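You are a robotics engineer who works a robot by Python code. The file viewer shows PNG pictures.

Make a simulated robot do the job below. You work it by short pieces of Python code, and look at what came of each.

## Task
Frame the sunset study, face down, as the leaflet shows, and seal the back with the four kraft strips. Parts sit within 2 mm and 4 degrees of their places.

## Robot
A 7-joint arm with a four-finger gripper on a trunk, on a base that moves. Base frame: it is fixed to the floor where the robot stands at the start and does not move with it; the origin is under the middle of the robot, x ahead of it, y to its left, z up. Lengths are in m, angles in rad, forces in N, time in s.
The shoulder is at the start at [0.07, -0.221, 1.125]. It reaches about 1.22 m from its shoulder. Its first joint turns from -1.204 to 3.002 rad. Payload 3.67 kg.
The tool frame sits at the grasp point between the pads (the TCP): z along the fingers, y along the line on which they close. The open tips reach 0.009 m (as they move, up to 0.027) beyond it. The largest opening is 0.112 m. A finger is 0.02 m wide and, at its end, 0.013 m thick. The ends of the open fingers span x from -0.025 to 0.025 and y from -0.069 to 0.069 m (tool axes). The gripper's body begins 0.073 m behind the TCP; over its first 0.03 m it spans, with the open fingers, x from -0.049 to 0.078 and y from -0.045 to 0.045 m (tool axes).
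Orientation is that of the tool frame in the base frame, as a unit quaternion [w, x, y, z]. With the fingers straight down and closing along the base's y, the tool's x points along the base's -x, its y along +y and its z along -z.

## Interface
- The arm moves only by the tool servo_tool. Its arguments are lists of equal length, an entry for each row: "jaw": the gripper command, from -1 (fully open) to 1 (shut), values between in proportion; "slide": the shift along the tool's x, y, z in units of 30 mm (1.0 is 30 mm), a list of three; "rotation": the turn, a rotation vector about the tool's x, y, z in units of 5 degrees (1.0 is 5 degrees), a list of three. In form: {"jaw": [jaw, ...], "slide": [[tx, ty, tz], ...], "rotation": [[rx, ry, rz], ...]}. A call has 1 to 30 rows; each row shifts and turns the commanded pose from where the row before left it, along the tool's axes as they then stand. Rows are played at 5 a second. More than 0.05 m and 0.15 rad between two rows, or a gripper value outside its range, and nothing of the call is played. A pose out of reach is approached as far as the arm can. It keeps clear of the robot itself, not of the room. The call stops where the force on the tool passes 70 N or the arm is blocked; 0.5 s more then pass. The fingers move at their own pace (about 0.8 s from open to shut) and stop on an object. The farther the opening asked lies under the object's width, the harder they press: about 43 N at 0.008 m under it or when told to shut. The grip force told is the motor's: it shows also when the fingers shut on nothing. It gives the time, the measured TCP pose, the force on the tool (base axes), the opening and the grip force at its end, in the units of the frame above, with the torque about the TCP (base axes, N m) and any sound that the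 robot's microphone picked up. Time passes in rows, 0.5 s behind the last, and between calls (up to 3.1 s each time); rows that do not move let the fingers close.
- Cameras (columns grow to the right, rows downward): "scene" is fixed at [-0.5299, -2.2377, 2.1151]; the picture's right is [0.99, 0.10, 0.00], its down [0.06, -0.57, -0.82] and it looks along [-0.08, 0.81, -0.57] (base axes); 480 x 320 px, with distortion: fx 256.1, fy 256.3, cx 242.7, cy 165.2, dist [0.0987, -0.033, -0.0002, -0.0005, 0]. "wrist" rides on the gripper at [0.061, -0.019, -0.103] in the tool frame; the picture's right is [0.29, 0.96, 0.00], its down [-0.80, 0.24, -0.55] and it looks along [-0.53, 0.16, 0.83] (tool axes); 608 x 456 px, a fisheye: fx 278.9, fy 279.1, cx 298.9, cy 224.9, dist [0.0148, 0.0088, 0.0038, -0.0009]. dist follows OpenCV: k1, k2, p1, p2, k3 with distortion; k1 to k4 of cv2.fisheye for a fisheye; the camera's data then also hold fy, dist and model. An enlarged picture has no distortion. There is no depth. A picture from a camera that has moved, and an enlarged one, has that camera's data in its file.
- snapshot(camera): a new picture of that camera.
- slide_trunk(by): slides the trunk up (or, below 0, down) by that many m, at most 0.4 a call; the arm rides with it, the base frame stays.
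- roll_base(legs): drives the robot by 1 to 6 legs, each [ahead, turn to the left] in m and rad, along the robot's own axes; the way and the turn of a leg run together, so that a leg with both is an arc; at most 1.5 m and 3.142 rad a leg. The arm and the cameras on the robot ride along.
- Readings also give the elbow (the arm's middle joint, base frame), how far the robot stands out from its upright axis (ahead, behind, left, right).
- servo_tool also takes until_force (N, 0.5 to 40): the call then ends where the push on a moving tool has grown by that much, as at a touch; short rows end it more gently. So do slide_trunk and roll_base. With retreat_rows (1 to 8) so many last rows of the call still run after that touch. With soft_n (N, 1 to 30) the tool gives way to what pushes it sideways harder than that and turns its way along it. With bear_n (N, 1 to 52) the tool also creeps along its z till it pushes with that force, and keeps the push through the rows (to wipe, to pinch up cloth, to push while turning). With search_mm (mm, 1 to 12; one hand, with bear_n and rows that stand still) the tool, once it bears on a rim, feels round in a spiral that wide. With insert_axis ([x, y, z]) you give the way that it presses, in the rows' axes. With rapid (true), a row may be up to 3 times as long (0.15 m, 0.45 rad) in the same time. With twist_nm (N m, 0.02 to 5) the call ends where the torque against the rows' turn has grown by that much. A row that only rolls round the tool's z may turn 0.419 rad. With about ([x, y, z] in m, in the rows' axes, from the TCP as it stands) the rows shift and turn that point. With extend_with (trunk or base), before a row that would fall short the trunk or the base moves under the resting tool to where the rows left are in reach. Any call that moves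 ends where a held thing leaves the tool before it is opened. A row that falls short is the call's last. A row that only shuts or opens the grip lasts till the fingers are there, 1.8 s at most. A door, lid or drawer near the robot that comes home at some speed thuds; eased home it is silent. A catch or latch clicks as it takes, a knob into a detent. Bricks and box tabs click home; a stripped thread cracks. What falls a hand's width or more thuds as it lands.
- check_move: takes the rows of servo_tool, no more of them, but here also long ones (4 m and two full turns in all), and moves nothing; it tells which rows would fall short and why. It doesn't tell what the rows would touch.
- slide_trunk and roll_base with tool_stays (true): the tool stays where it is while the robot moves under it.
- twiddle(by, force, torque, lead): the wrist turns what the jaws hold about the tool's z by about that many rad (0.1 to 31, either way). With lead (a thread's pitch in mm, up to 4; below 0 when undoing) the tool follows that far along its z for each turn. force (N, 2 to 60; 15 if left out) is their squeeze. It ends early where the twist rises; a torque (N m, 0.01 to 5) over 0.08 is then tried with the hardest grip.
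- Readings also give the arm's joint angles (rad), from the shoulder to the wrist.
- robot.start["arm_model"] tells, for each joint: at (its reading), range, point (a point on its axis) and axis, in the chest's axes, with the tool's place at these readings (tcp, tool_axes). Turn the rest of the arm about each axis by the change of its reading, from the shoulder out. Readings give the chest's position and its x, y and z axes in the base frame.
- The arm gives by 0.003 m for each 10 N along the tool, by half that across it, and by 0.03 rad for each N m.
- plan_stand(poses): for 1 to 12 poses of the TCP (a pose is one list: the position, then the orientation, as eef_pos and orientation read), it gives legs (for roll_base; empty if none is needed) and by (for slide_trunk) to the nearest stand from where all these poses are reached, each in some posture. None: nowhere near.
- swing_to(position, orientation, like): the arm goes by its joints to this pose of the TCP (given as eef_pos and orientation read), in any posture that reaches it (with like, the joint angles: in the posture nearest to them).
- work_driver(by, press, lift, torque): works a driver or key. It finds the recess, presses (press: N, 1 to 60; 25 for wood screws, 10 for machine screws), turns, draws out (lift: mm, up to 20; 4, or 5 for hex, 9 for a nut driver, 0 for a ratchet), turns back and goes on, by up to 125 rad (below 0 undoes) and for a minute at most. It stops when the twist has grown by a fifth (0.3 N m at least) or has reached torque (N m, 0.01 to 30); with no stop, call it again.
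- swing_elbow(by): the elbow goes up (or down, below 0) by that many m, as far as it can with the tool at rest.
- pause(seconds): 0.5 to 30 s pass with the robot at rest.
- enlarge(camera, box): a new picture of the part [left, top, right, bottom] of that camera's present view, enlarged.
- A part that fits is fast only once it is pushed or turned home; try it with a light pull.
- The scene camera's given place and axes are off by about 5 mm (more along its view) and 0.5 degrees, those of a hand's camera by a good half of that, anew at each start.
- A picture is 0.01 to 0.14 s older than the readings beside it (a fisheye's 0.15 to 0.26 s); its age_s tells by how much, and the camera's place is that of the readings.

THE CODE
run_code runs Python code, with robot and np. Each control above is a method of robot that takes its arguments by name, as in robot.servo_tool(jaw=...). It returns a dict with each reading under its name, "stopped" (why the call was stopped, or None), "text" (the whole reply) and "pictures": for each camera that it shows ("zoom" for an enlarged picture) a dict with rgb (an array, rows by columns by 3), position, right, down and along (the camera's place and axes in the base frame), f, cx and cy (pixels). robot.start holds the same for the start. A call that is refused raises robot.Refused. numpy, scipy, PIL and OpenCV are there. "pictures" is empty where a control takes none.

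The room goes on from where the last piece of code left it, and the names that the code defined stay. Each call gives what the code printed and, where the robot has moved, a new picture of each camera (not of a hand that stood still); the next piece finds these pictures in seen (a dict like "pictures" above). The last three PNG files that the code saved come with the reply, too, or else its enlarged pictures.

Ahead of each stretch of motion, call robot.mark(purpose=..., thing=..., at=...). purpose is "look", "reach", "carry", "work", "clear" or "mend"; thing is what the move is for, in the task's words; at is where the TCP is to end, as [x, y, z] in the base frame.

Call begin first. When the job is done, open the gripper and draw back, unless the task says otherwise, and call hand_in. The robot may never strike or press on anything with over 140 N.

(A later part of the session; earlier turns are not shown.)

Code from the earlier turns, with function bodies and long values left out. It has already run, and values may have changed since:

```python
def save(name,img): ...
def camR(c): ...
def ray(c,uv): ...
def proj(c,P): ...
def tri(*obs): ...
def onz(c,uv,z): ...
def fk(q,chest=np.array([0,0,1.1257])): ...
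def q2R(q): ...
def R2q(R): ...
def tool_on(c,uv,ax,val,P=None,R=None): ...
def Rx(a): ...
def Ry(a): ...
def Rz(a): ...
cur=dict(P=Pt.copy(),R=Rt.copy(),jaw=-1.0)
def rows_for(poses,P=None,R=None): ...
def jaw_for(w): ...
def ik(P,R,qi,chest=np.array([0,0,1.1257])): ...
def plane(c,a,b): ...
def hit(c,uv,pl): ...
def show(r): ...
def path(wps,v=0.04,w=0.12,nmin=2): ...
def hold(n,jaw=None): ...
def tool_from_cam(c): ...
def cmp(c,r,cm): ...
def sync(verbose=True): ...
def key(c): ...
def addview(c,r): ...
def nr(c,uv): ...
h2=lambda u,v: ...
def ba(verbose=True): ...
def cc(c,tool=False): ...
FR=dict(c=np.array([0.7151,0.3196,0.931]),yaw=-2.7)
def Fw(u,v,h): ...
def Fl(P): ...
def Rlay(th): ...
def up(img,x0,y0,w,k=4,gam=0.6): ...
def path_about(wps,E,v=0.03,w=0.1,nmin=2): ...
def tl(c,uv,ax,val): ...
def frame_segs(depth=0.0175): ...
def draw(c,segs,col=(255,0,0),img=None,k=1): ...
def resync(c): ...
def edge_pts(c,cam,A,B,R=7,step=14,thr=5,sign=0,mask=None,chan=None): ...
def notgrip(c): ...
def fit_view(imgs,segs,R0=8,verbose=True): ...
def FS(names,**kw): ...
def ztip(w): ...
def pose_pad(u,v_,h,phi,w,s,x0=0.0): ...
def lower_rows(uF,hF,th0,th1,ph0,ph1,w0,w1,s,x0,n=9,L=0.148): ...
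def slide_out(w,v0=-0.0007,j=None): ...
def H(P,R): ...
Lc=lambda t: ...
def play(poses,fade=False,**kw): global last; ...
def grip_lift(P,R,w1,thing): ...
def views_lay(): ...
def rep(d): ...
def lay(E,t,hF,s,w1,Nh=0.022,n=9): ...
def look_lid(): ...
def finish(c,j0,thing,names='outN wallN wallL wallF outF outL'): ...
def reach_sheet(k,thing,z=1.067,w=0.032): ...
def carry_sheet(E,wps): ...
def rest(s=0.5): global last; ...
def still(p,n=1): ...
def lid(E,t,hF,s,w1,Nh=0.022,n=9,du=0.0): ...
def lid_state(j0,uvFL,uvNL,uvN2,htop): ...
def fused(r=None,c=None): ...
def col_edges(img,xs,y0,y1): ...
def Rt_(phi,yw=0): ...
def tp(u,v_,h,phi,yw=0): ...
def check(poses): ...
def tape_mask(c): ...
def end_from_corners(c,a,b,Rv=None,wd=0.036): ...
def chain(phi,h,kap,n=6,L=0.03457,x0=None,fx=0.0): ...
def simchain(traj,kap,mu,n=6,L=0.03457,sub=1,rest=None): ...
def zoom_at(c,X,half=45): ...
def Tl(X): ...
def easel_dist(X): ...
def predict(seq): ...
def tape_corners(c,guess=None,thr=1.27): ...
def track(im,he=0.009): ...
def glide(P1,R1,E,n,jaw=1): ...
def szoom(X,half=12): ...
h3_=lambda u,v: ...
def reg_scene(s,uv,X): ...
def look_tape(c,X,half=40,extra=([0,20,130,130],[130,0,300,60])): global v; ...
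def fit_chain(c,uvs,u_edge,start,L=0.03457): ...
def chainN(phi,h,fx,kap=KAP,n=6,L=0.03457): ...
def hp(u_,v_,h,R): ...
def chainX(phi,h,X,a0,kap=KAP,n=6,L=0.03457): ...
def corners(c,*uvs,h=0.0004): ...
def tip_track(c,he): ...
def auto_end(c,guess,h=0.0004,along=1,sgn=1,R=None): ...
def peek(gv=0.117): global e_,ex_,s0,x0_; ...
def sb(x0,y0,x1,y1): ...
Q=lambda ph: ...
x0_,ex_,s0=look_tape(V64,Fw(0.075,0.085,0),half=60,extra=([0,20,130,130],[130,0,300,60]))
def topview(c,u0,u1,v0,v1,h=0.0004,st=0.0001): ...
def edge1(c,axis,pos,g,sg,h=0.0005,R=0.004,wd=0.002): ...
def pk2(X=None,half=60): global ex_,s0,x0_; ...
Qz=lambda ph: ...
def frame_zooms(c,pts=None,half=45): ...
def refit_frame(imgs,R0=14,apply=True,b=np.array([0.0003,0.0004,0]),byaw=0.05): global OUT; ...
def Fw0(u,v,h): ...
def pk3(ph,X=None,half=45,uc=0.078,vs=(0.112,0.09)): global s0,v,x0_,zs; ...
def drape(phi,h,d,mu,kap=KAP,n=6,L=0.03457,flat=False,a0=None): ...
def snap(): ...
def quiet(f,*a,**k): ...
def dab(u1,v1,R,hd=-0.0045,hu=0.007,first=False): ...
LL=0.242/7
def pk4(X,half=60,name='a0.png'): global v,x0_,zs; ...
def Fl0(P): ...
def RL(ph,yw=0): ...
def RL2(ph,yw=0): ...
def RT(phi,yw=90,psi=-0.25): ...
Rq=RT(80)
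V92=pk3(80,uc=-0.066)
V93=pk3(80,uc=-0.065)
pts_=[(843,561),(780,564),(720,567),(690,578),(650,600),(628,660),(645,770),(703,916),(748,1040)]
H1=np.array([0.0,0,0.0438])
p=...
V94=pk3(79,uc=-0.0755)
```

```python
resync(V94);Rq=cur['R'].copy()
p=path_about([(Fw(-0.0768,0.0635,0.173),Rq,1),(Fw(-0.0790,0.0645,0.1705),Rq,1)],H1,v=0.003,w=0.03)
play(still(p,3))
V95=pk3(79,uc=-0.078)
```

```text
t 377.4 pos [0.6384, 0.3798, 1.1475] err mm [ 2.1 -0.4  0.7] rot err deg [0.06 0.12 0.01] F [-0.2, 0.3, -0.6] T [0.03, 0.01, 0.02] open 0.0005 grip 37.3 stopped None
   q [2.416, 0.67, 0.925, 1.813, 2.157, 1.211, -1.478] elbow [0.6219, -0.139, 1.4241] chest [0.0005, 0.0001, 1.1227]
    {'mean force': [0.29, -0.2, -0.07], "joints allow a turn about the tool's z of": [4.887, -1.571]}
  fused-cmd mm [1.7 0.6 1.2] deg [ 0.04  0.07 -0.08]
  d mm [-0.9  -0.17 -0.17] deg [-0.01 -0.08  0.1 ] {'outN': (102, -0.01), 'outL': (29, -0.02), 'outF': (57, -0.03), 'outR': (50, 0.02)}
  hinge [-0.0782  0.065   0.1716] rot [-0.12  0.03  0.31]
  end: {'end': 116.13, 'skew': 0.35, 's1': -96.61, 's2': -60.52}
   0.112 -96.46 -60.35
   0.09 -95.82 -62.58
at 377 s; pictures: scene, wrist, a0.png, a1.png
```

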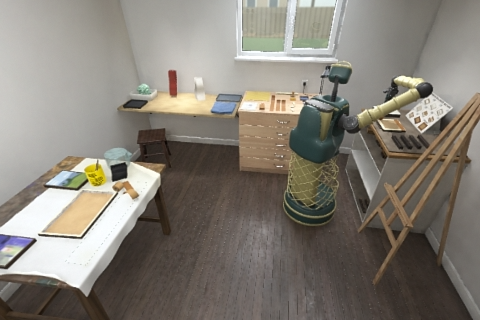

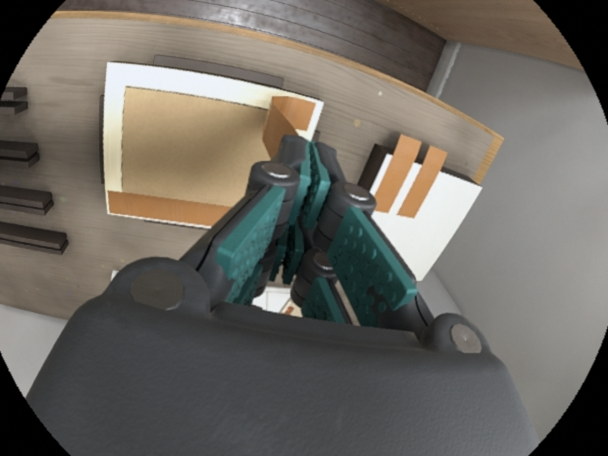

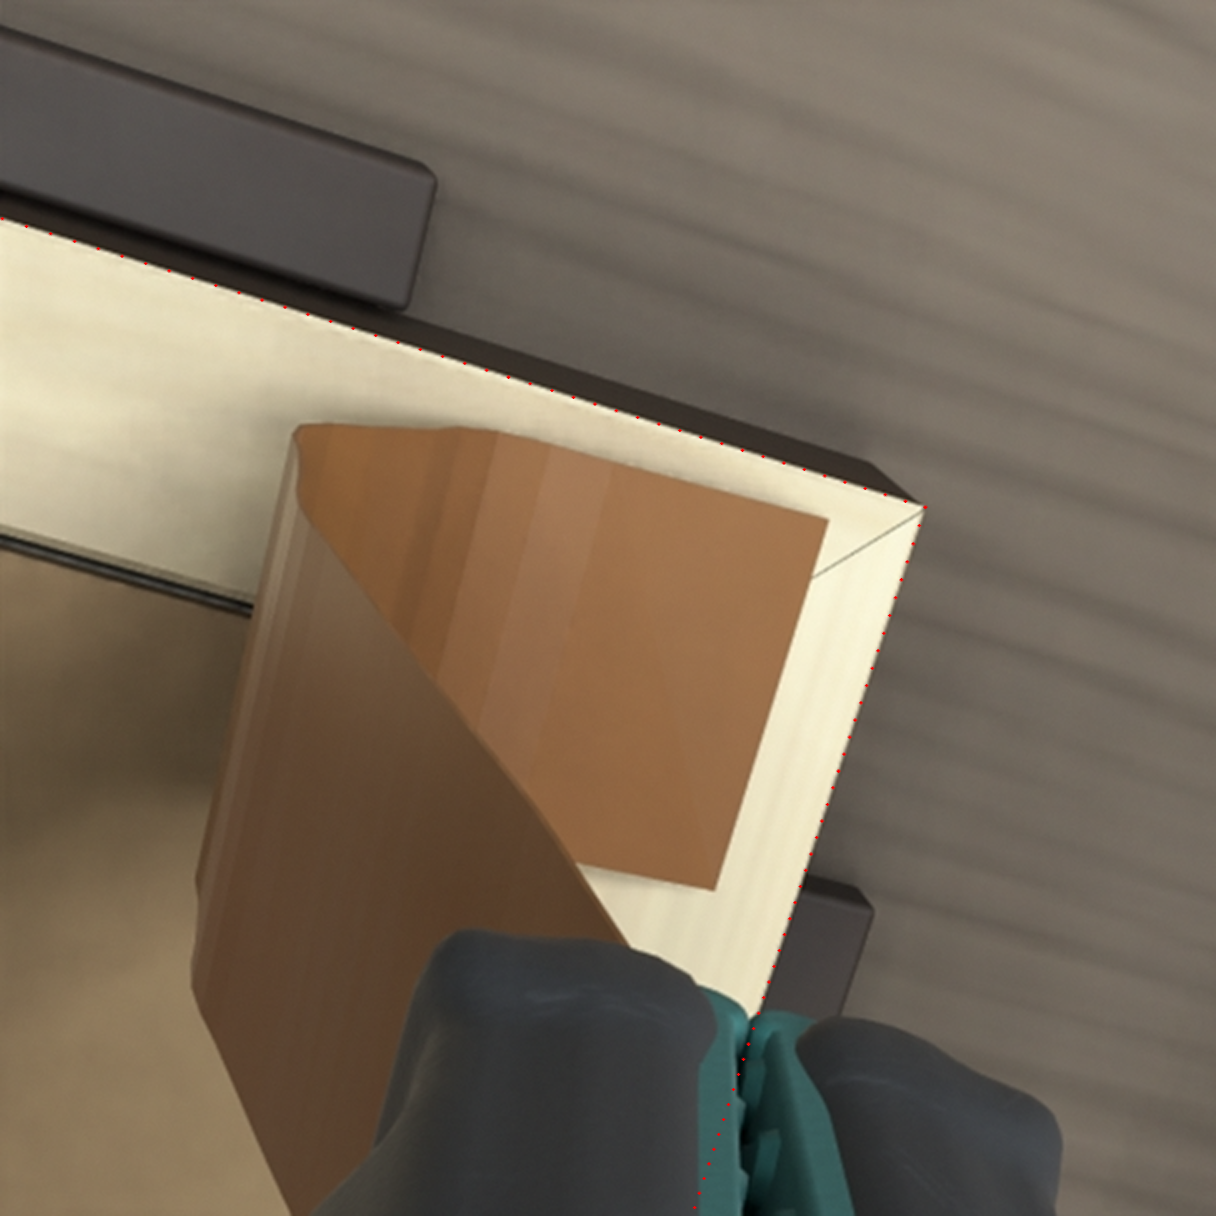

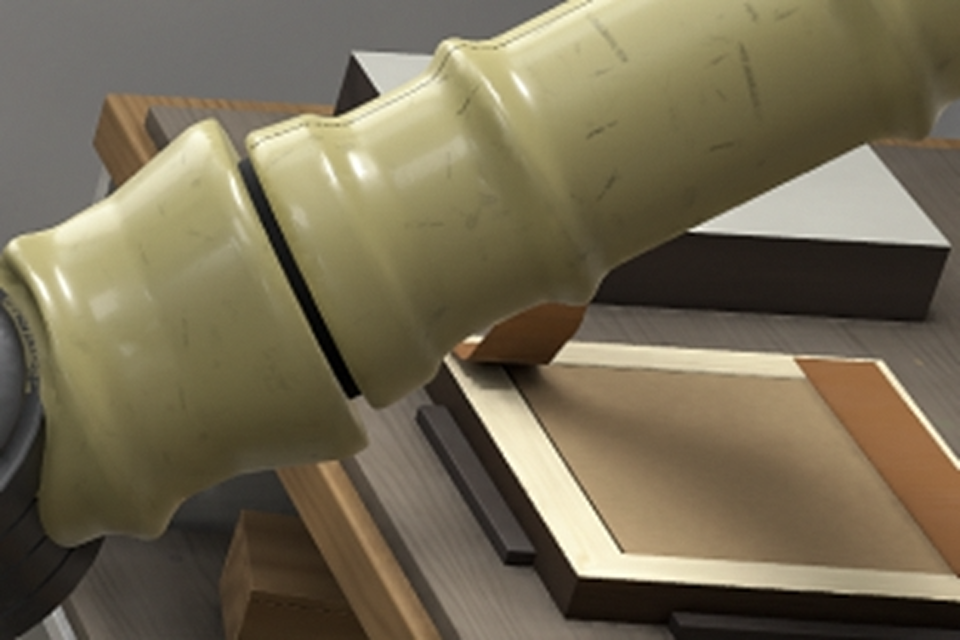

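```python
resync(V95)
p=path_about([(Fw(-0.0745,0.068,0.171),RT(79),1)],H1,v=0.002,w=0.03)
play(still(p,3))
V96=pk3(79,uc=-0.075)
```

```text
t 378.9 pos [0.6409, 0.3827, 1.1478] err mm [ 0.1 -0.7  0.5] rot err deg [-0.08  0.1  -0.27] F [-0.2, -0.1, -0.3] T [0.02, -0.02, -0.01] open 0.0005 grip 36.8 stopped None
   q [2.421, 0.661, 0.909, 1.806, 2.164, 1.201, -1.482] elbow [0.622, -0.1377, 1.4295] chest [0.0005, 0.0001, 1.1228]
    {'mean force': [-0.29, -0.22, 0.1], "joints allow a turn about the tool's z of": [4.887, -1.571]}
  fused-cmd mm [ 0.4 -1.3  0.3] deg [-0.16  0.13 -0.22]
  d mm [-0.57  0.77 -0.73] deg [ 0.01 -0.07  0.07] {'outN': (87, 0.01), 'outL': (30, -0.18), 'outF': (59, -0.04), 'outR': (57, 0.04)}
  hinge [-0.0747  0.0673  0.1706] rot [-0.14  0.06 -0.15]
  end: {'end': 119.48, 'skew': -0.08, 's1': -92.68, 's2': -56.56}
   0.112 -92.48 -56.3
   0.09 -92.04 -56.69
at 379 s; pictures: scene, wrist, a0.png, a1.png
```

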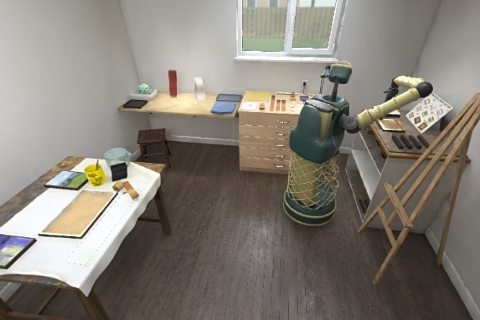

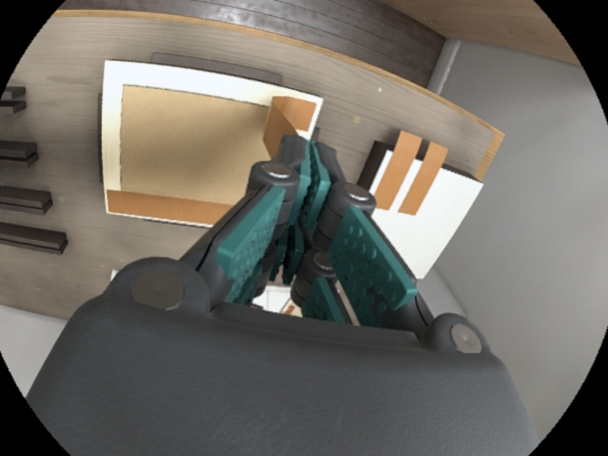

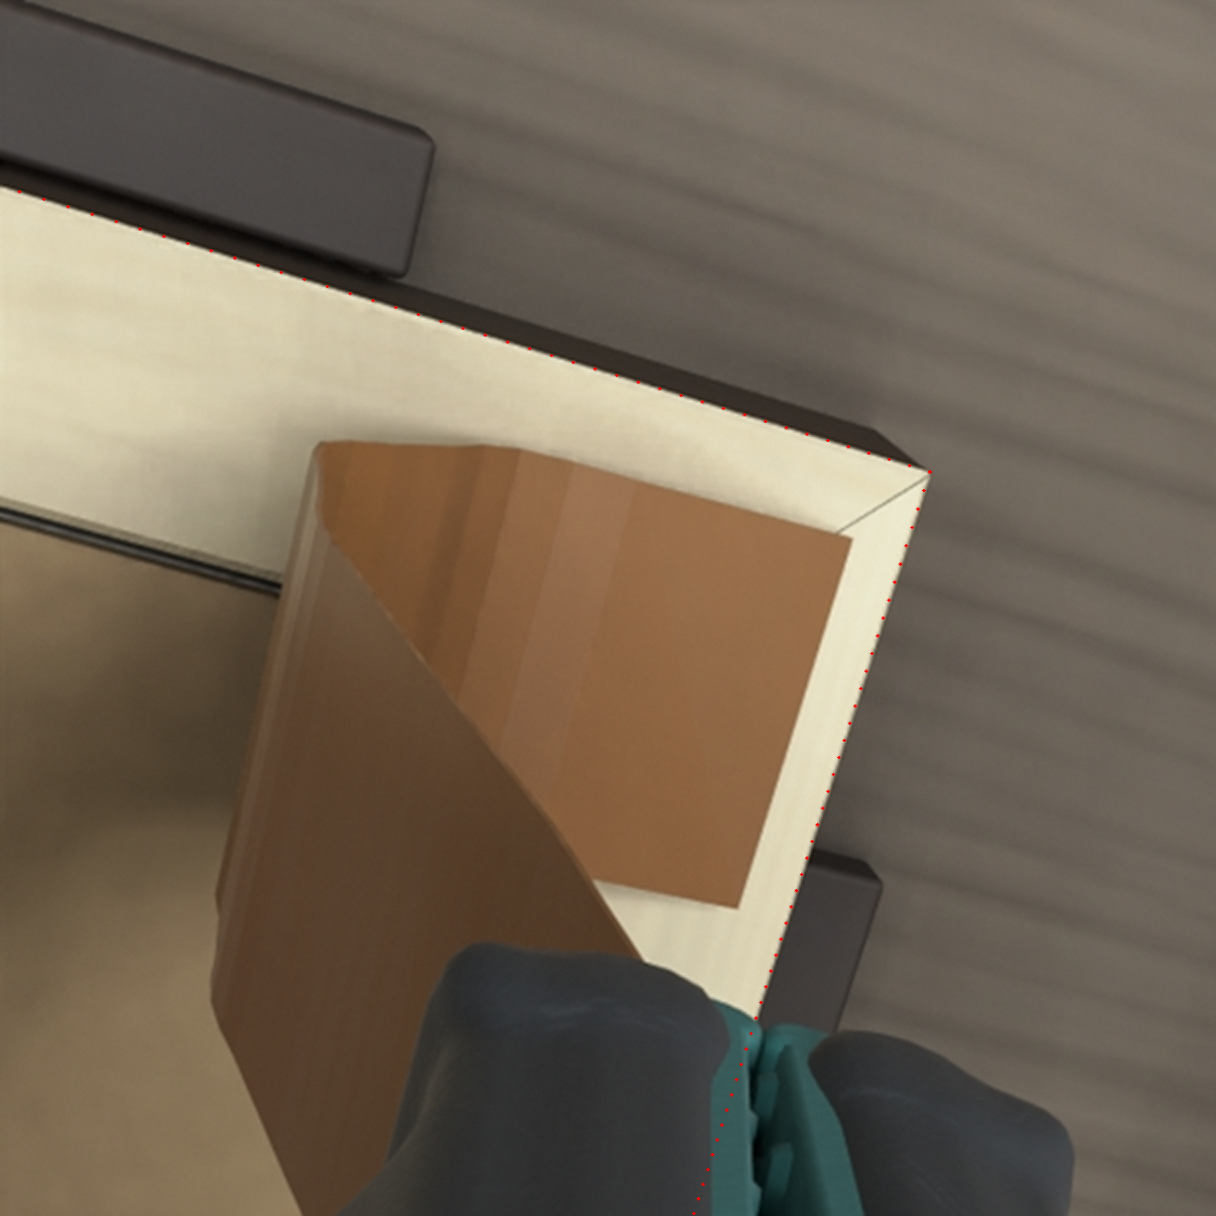

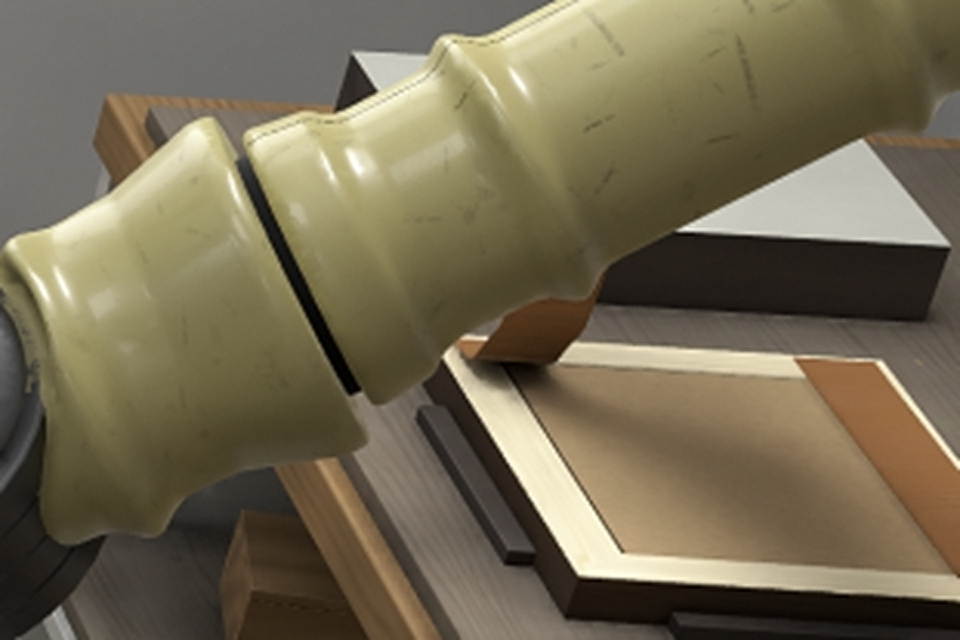

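```python
resync(V96)
p=path_about([(Fw(-0.0780,0.058,0.168),Rz(-0.15)@RT(78),1)],H1,v=0.002,w=0.03)
play(still(p,3))
V97=pk3(78,uc=-0.078)
```

```text
t 381.0 pos [0.6377, 0.3728, 1.1435] err mm [ 0.9 -0.  -0.6] rot err deg [-0.04  0.35 -0.09] F [0.6, 0.9, -0.5] T [-0.01, 0.02, 0.02] open 0.0005 grip 37.1 stopped None
   q [2.429, 0.688, 0.908, 1.84, 2.152, 1.183, -1.47] elbow [0.6245, -0.151, 1.4278] chest [0.0005, 0.0002, 1.1228]
    {'mean force': [-0.05, -0.42, 0.13], "joints allow a turn about the tool's z of": [4.887, -1.571]}
  fused-cmd mm [ 1.   0.5 -0.4] deg [-0.03  0.27 -0.08]
  d mm [-0.44 -0.19  0.11] deg [-0.   -0.05  0.06] {'outN': (102, 0.01), 'outL': (29, 0.01), 'outF': (56, 0.02), 'outR': (56, 0.01)}
  hinge [-0.0777  0.0583  0.1677] rot [-0.04  0.22 -0.17]
  end: {'end': 121.4, 'skew': -0.21, 's1': -96.14, 's2': -60.1}
   0.112 -95.94 -59.81
   0.09 -95.53 -59.63
at 381 s; pictures: scene, wrist, a0.png, a1.png
```

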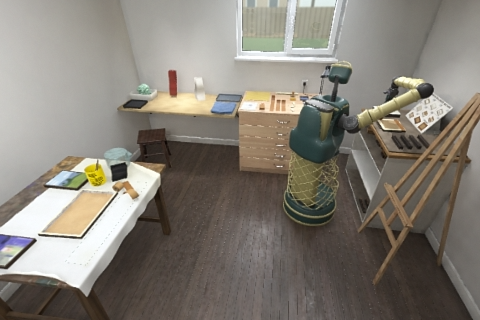

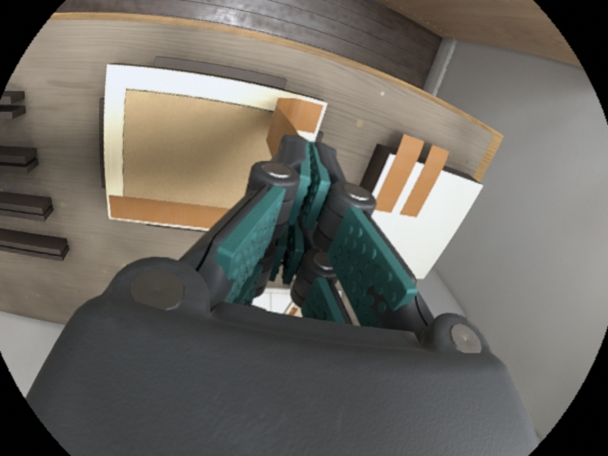

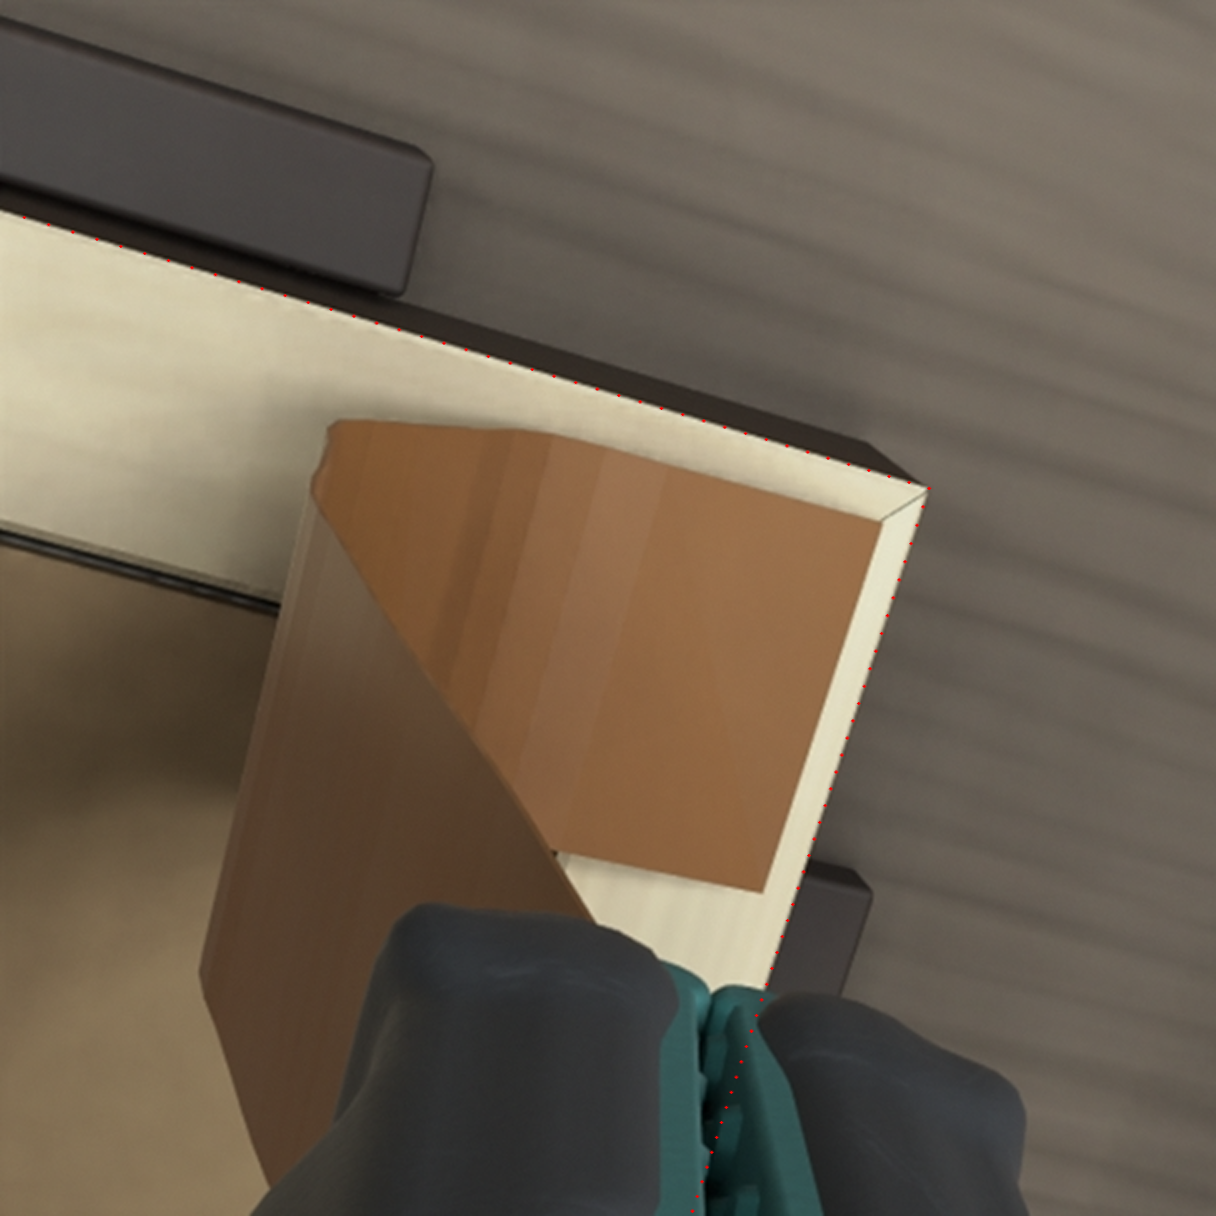

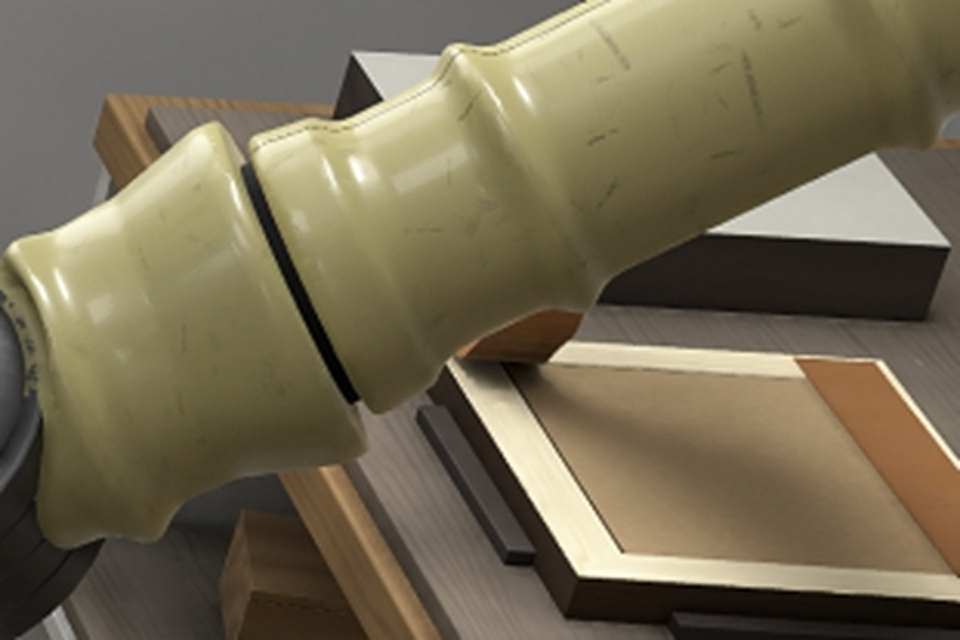

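```python
p=path_about([(Fw(-0.0780,0.046,0.161),Rz(-0.07)@RT(77),1)],H1,v=0.003,w=0.03)
play(still(p,3))
V98=pk3(77,uc=-0.078)
```

```text
t 383.1 pos [0.6363, 0.3608, 1.137] err mm [0.2 0.7 0. ] rot err deg [ 0.1  -0.08 -0.22] F [-0.2, -0.6, 0.1] T [0.0, -0.03, -0.01] open 0.0005 grip 36.9 stopped None
   q [2.44, 0.717, 0.897, 1.878, 2.126, 1.159, -1.457] elbow [0.625, -0.1683, 1.422] chest [0.0005, 0.0002, 1.1228]
    {'mean force': [0.31, -0.18, 0.23], "joints allow a turn about the tool's z of": [4.887, -1.571]}
  fused-cmd mm [0.3 1.2 1.2] deg [ 0.06 -0.09 -0.2 ]
  d mm [-0.09 -0.14 -1.01] deg [ 0.01 -0.02  0.13] {'outN': (106, -0.0), 'outL': (37, -0.01), 'outF': (53, -0.03), 'outR': (46, 0.04)}
  hinge [-0.0777  0.0471  0.1612] rot [ 0.07 -0.11 -0.15]
  end: {'end': 122.66, 'skew': -0.06, 's1': -95.28, 's2': -59.19}
   0.112 -95.18 -59.08
   0.09 -95.0 -62.66
at 383 s; pictures: scene, wrist, a0.png, a1.png
```

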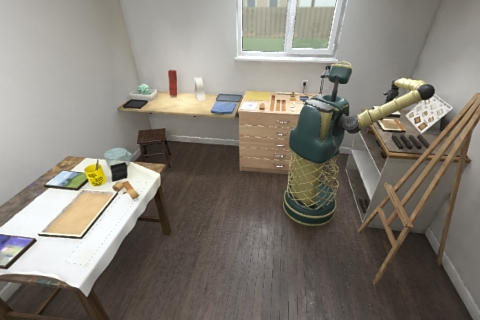

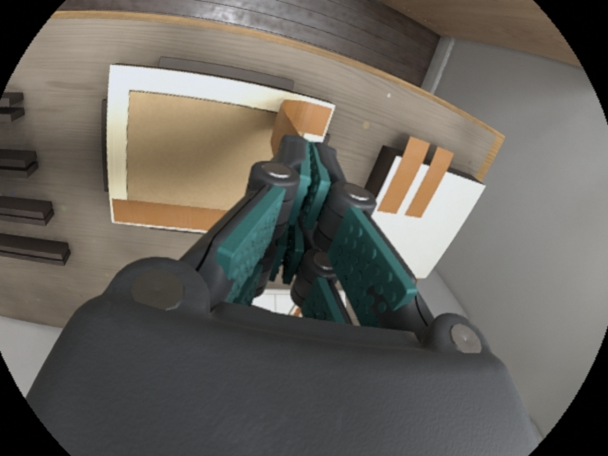

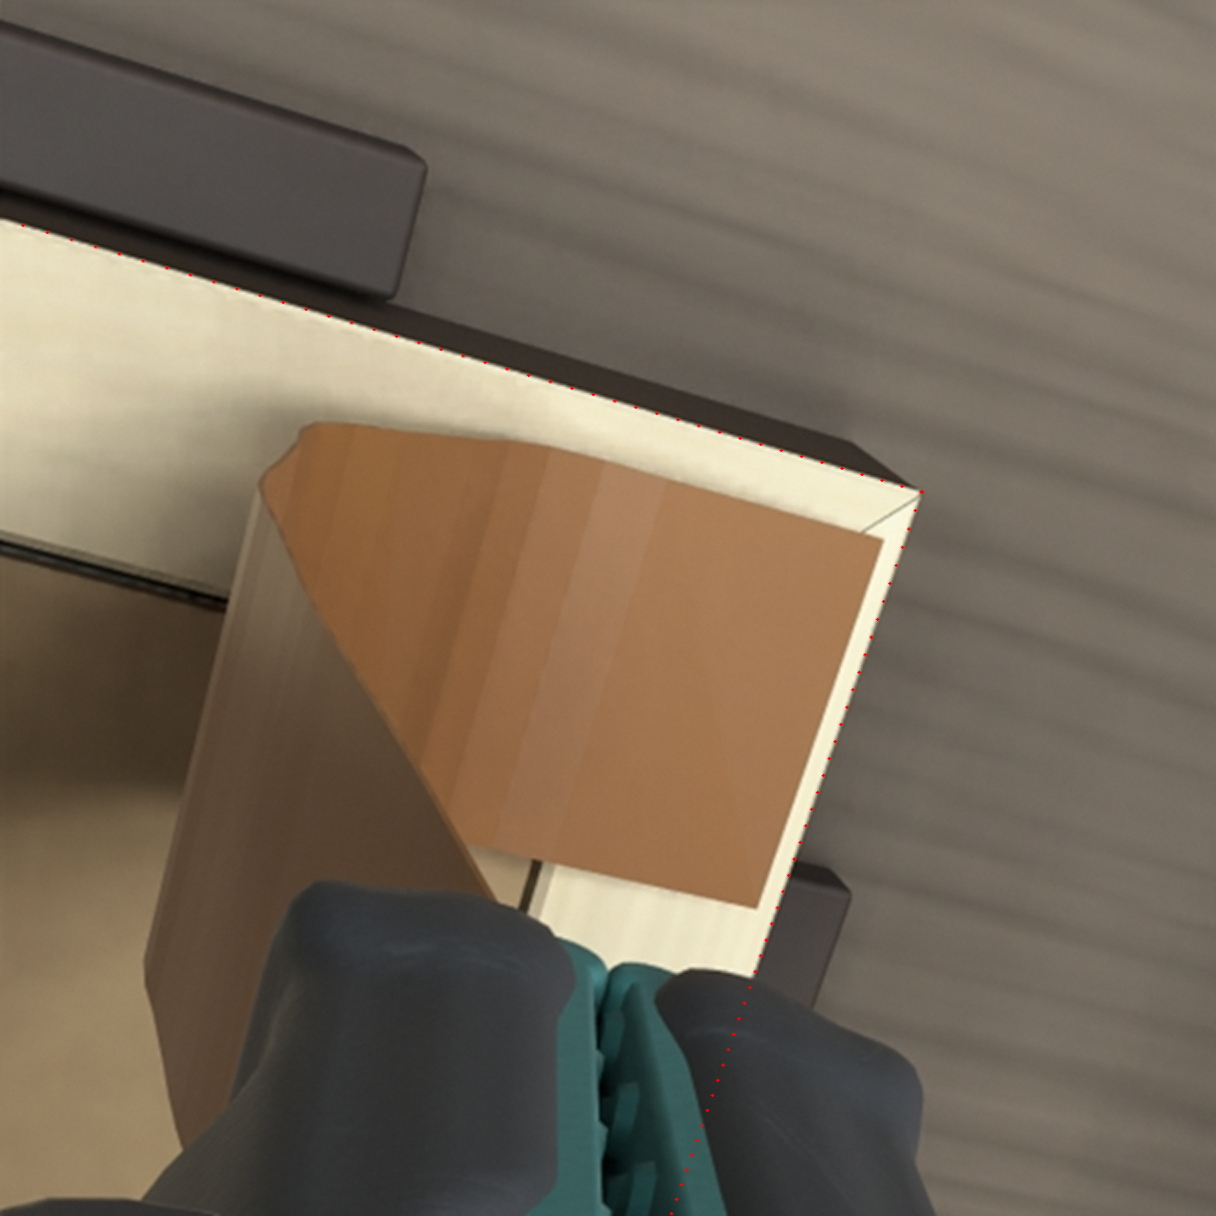

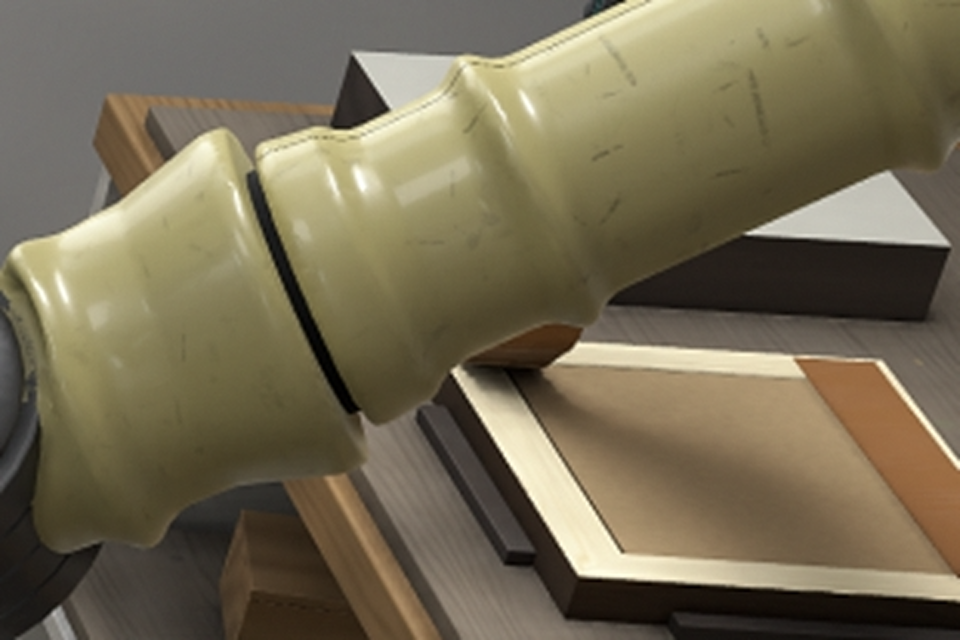

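```python
p=path_about([(Fw(-0.0787,0.035,0.161),Rz(-0.03)@RT(76),1)],H1,v=0.003,w=0.03)
play(still(p,3))
V99=pk3(76,uc=-0.078)
```

```text
t 385.0 pos [0.6355, 0.3483, 1.1372] err mm [ 0.6 -0.1  0.4] rot err deg [ 0.26  0.06 -0.24] F [0.4, -0.2, 0.5] T [-0.02, 0.01, 0.01] open 0.0005 grip 37.3 stopped None
   q [2.452, 0.75, 0.894, 1.911, 2.115, 1.148, -1.452] elbow [0.6267, -0.1813, 1.4163] chest [0.0006, 0.0001, 1.1228]
    {'mean force': [-0.14, 0.09, 0.27], "joints allow a turn about the tool's z of": [5.061, -1.571]}
  fused-cmd mm [-0.1  0.4  0.5] deg [ 0.12  0.07 -0.22]
  d mm [-0.2   0.17 -0.59] deg [-0.02 -0.06  0.11] {'outN': (111, -0.03), 'outL': (35, -0.0), 'outF': (50, -0.03), 'outR': (41, 0.08)}
  hinge [-0.079   0.0356  0.161 ] rot [ 0.1   0.01 -0.14]
  end: {'end': 121.33, 'skew': -0.1, 's1': -96.93, 's2': -60.82}
   0.112 -96.74 -60.59
   0.09 -96.4 -59.92
at 385 s; pictures: scene, wrist, a0.png, a1.png
```

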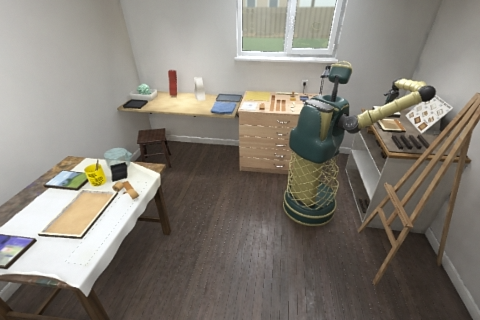

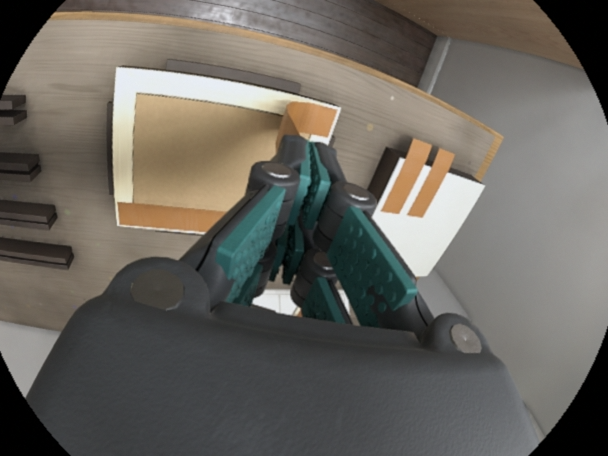

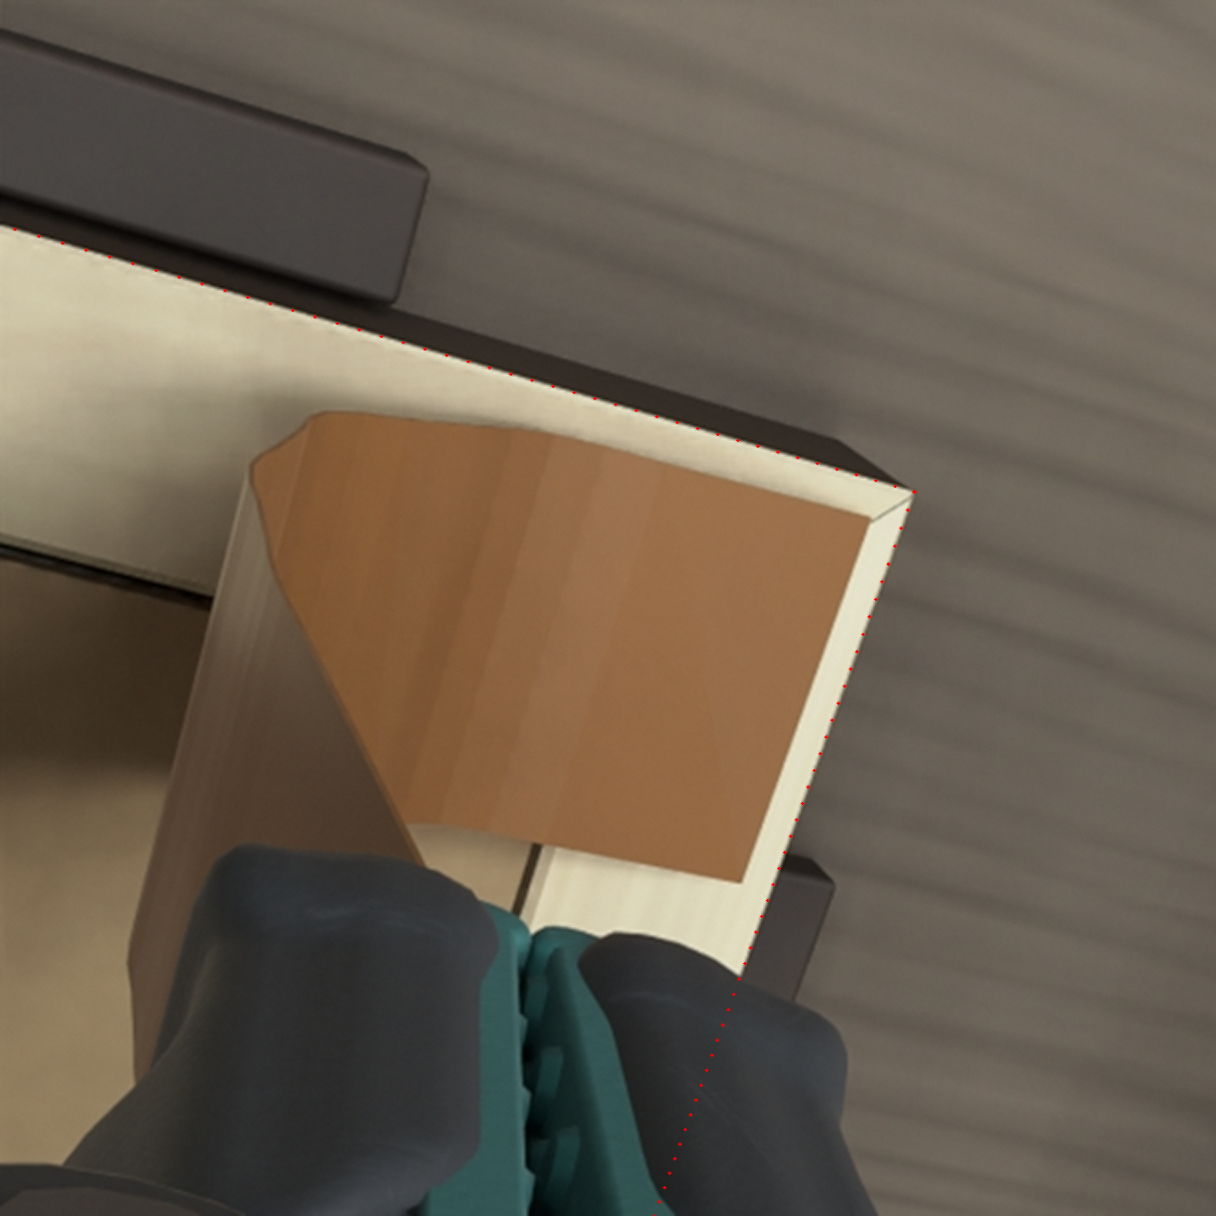

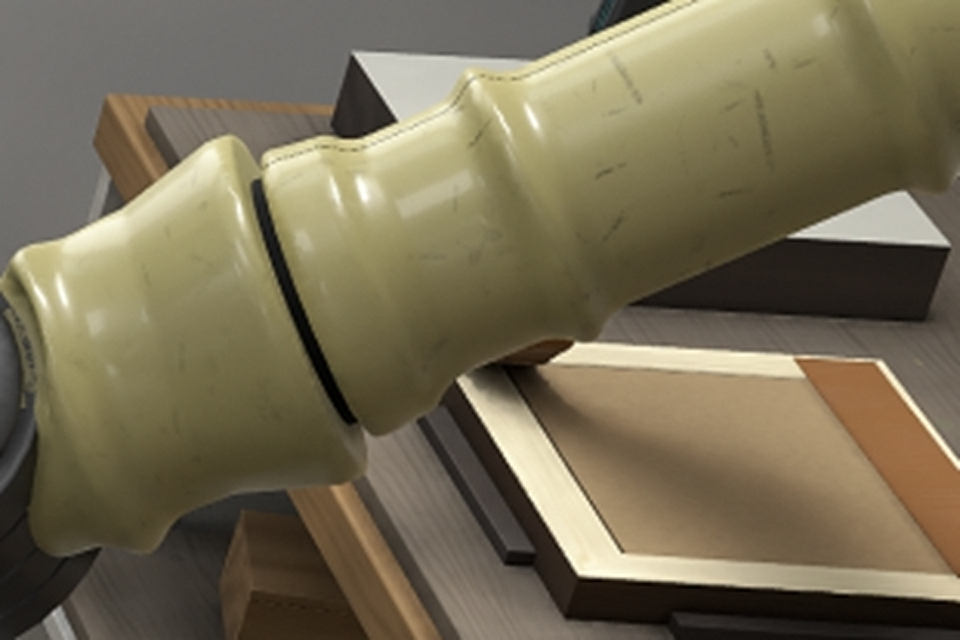

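```python
p=path_about([(Fw(-0.0781,0.0355,0.156),Rz(-0.03)@RT(75.6),1),(Fw(-0.0781,0.035,0.149),Rz(-0.03)@RT(75),1)],H1,v=0.003,w=0.03)
play(still(p,3))
V100=pk3(75,uc=-0.078)
```

```text
t 387.0 pos [0.6349, 0.3484, 1.1247] err mm [-0.5  0.8  0.1] rot err deg [ 0.19  0.31 -0.21] F [0.6, -0.3, 0.0] T [0.05, 0.0, 0.0] open 0.0005 grip 37.0 stopped None
   q [2.442, 0.763, 0.888, 1.925, 2.096, 1.117, -1.445] elbow [0.63, -0.1888, 1.4113] chest [0.0005, 0.0001, 1.1228]
    {'mean force': [0.03, -0.32, 0.23], "joints allow a turn about the tool's z of": [5.061, -1.571]}
  fused-cmd mm [0.4 0.4 0.4] deg [ 0.14  0.34 -0.2 ]
  d mm [-0.42  0.74  0.25] deg [-0.04 -0.18  0.03] {'outN': (96, -0.0), 'outL': (33, -0.04), 'outF': (48, -0.06), 'outR': (38, 0.03)}
  hinge [-0.0783  0.0362  0.1497] rot [ 0.1   0.17 -0.2 ]
  end: {'end': 120.77, 'skew': -0.23, 's1': -96.51, 's2': -60.44}
   0.112 -96.47 -60.49
   0.09 -96.48 -60.55
at 387 s; pictures: scene, wrist, a0.png, a1.png
```

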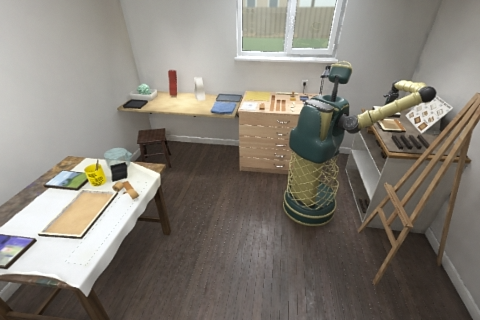

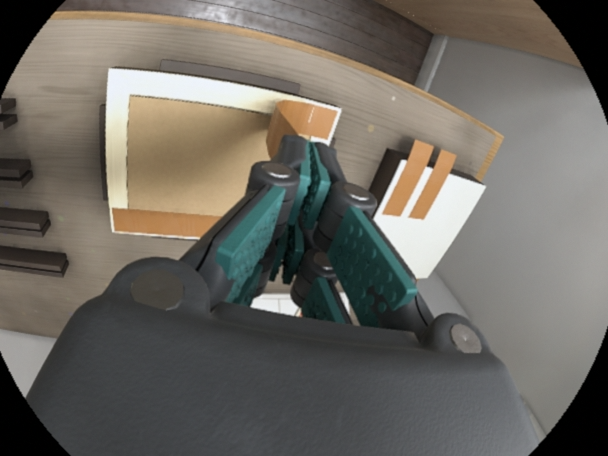

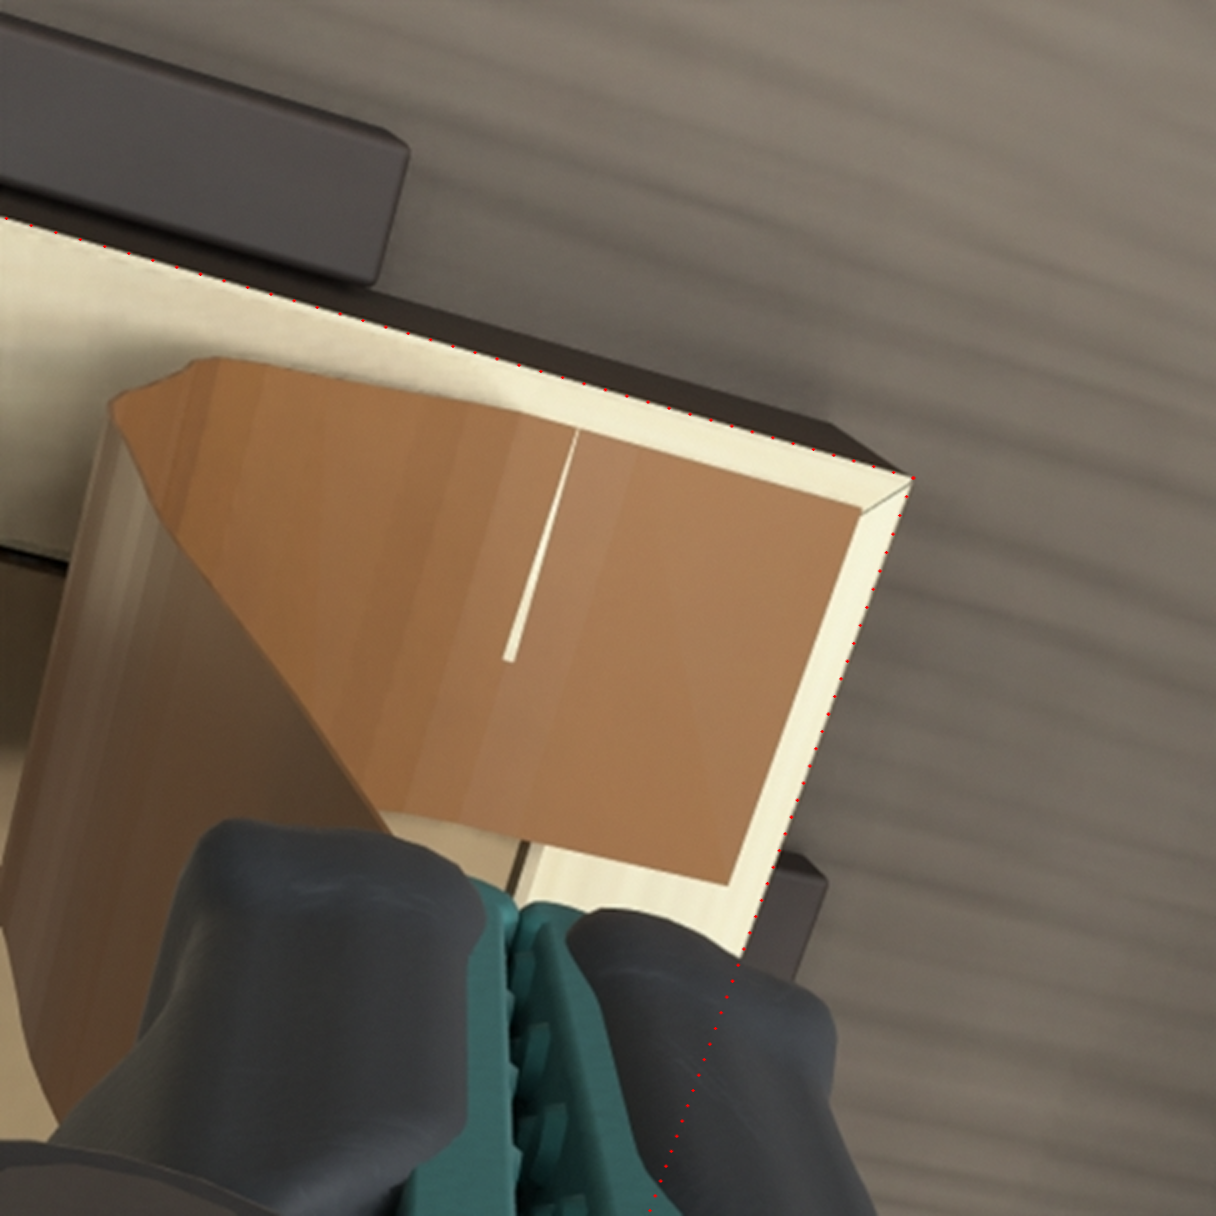

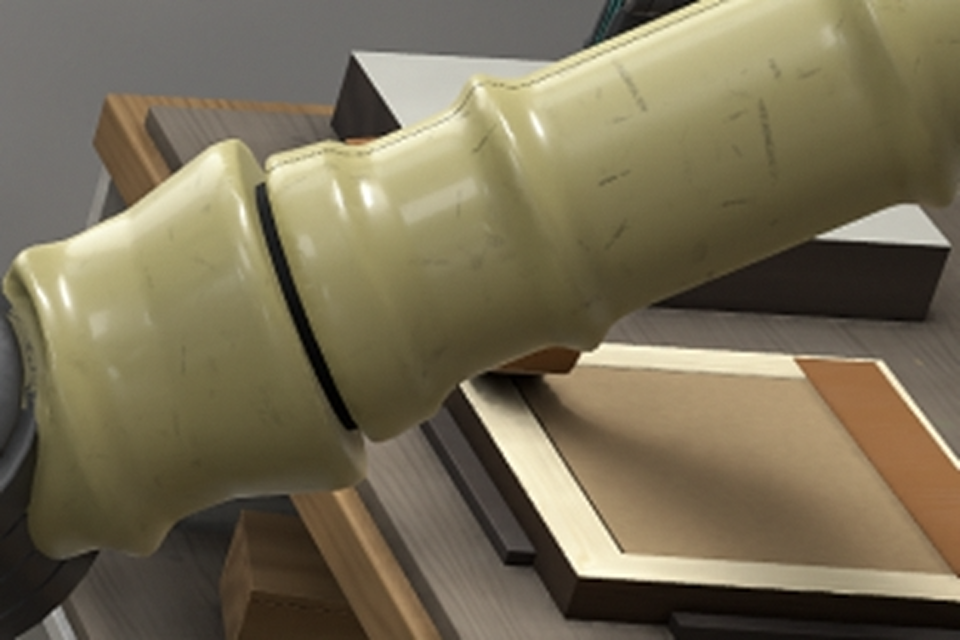

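```python
E0=0.1208
p=path_about([(Fw(-0.0779,E0-0.097,0.139),Rz(0.08)@RT(74),1),(Fw(-0.0779,E0-0.116,0.12),Rz(0.1)@RT(72),1)],H1,v=0.004,w=0.02)
play(still(p,3))
V101=pk3(72,uc=-0.078,vs=(0.112,0.09,0.07))
predict([hp(-0.078,-0.02,0.1,RT(70)),hp(-0.078,-0.072,0.034,RT(66)),hp(-0.078,-0.12,0.005,RT(73))])
```

```text
t 390.0 pos [0.6347, 0.314, 1.0954] err mm [ 0.7 -1.3  0.4] rot err deg [0.09 0.46 0.03] F [-0.3, -0.2, 0.6] T [0.01, -0.04, -0.09] open 0.0005 grip 37.7 stopped None
   q [2.454, 0.857, 0.852, 2.028, 2.019, 1.052, -1.426] elbow [0.6366, -0.2283, 1.3878] chest [0.0006, 0.0001, 1.1228]
    {'mean force': [0.15, -0.34, 0.2], "joints allow a turn about the tool's z of": [5.061, -1.571]}
  fused-cmd mm [ 1.2 -0.7  1. ] deg [ 0.12  0.37 -0.01]
  d mm [-0.88  0.35 -0.21] deg [-0.01 -0.04  0.05] {'outN': (111, 0.01), 'outL': (59, 0.0), 'outR': (35, 0.01)}
  hinge [-0.0778  0.0046  0.1208] rot [0.11 0.34 0.14]
  end: {'end': 120.89, 'skew': -0.1, 's1': -96.76, 's2': -60.64}
   0.112 -96.66 -60.66
   0.09 -96.59 -57.2
   0.07 -96.41 -58.01
   [ 2.48  1.12  0.67  2.26  1.76  1.03 -1.39] 0.0 [ 0.637 -0.342  1.301] easel 0.17
at 390 s; pictures: scene, wrist, a0.png, a1.png
```

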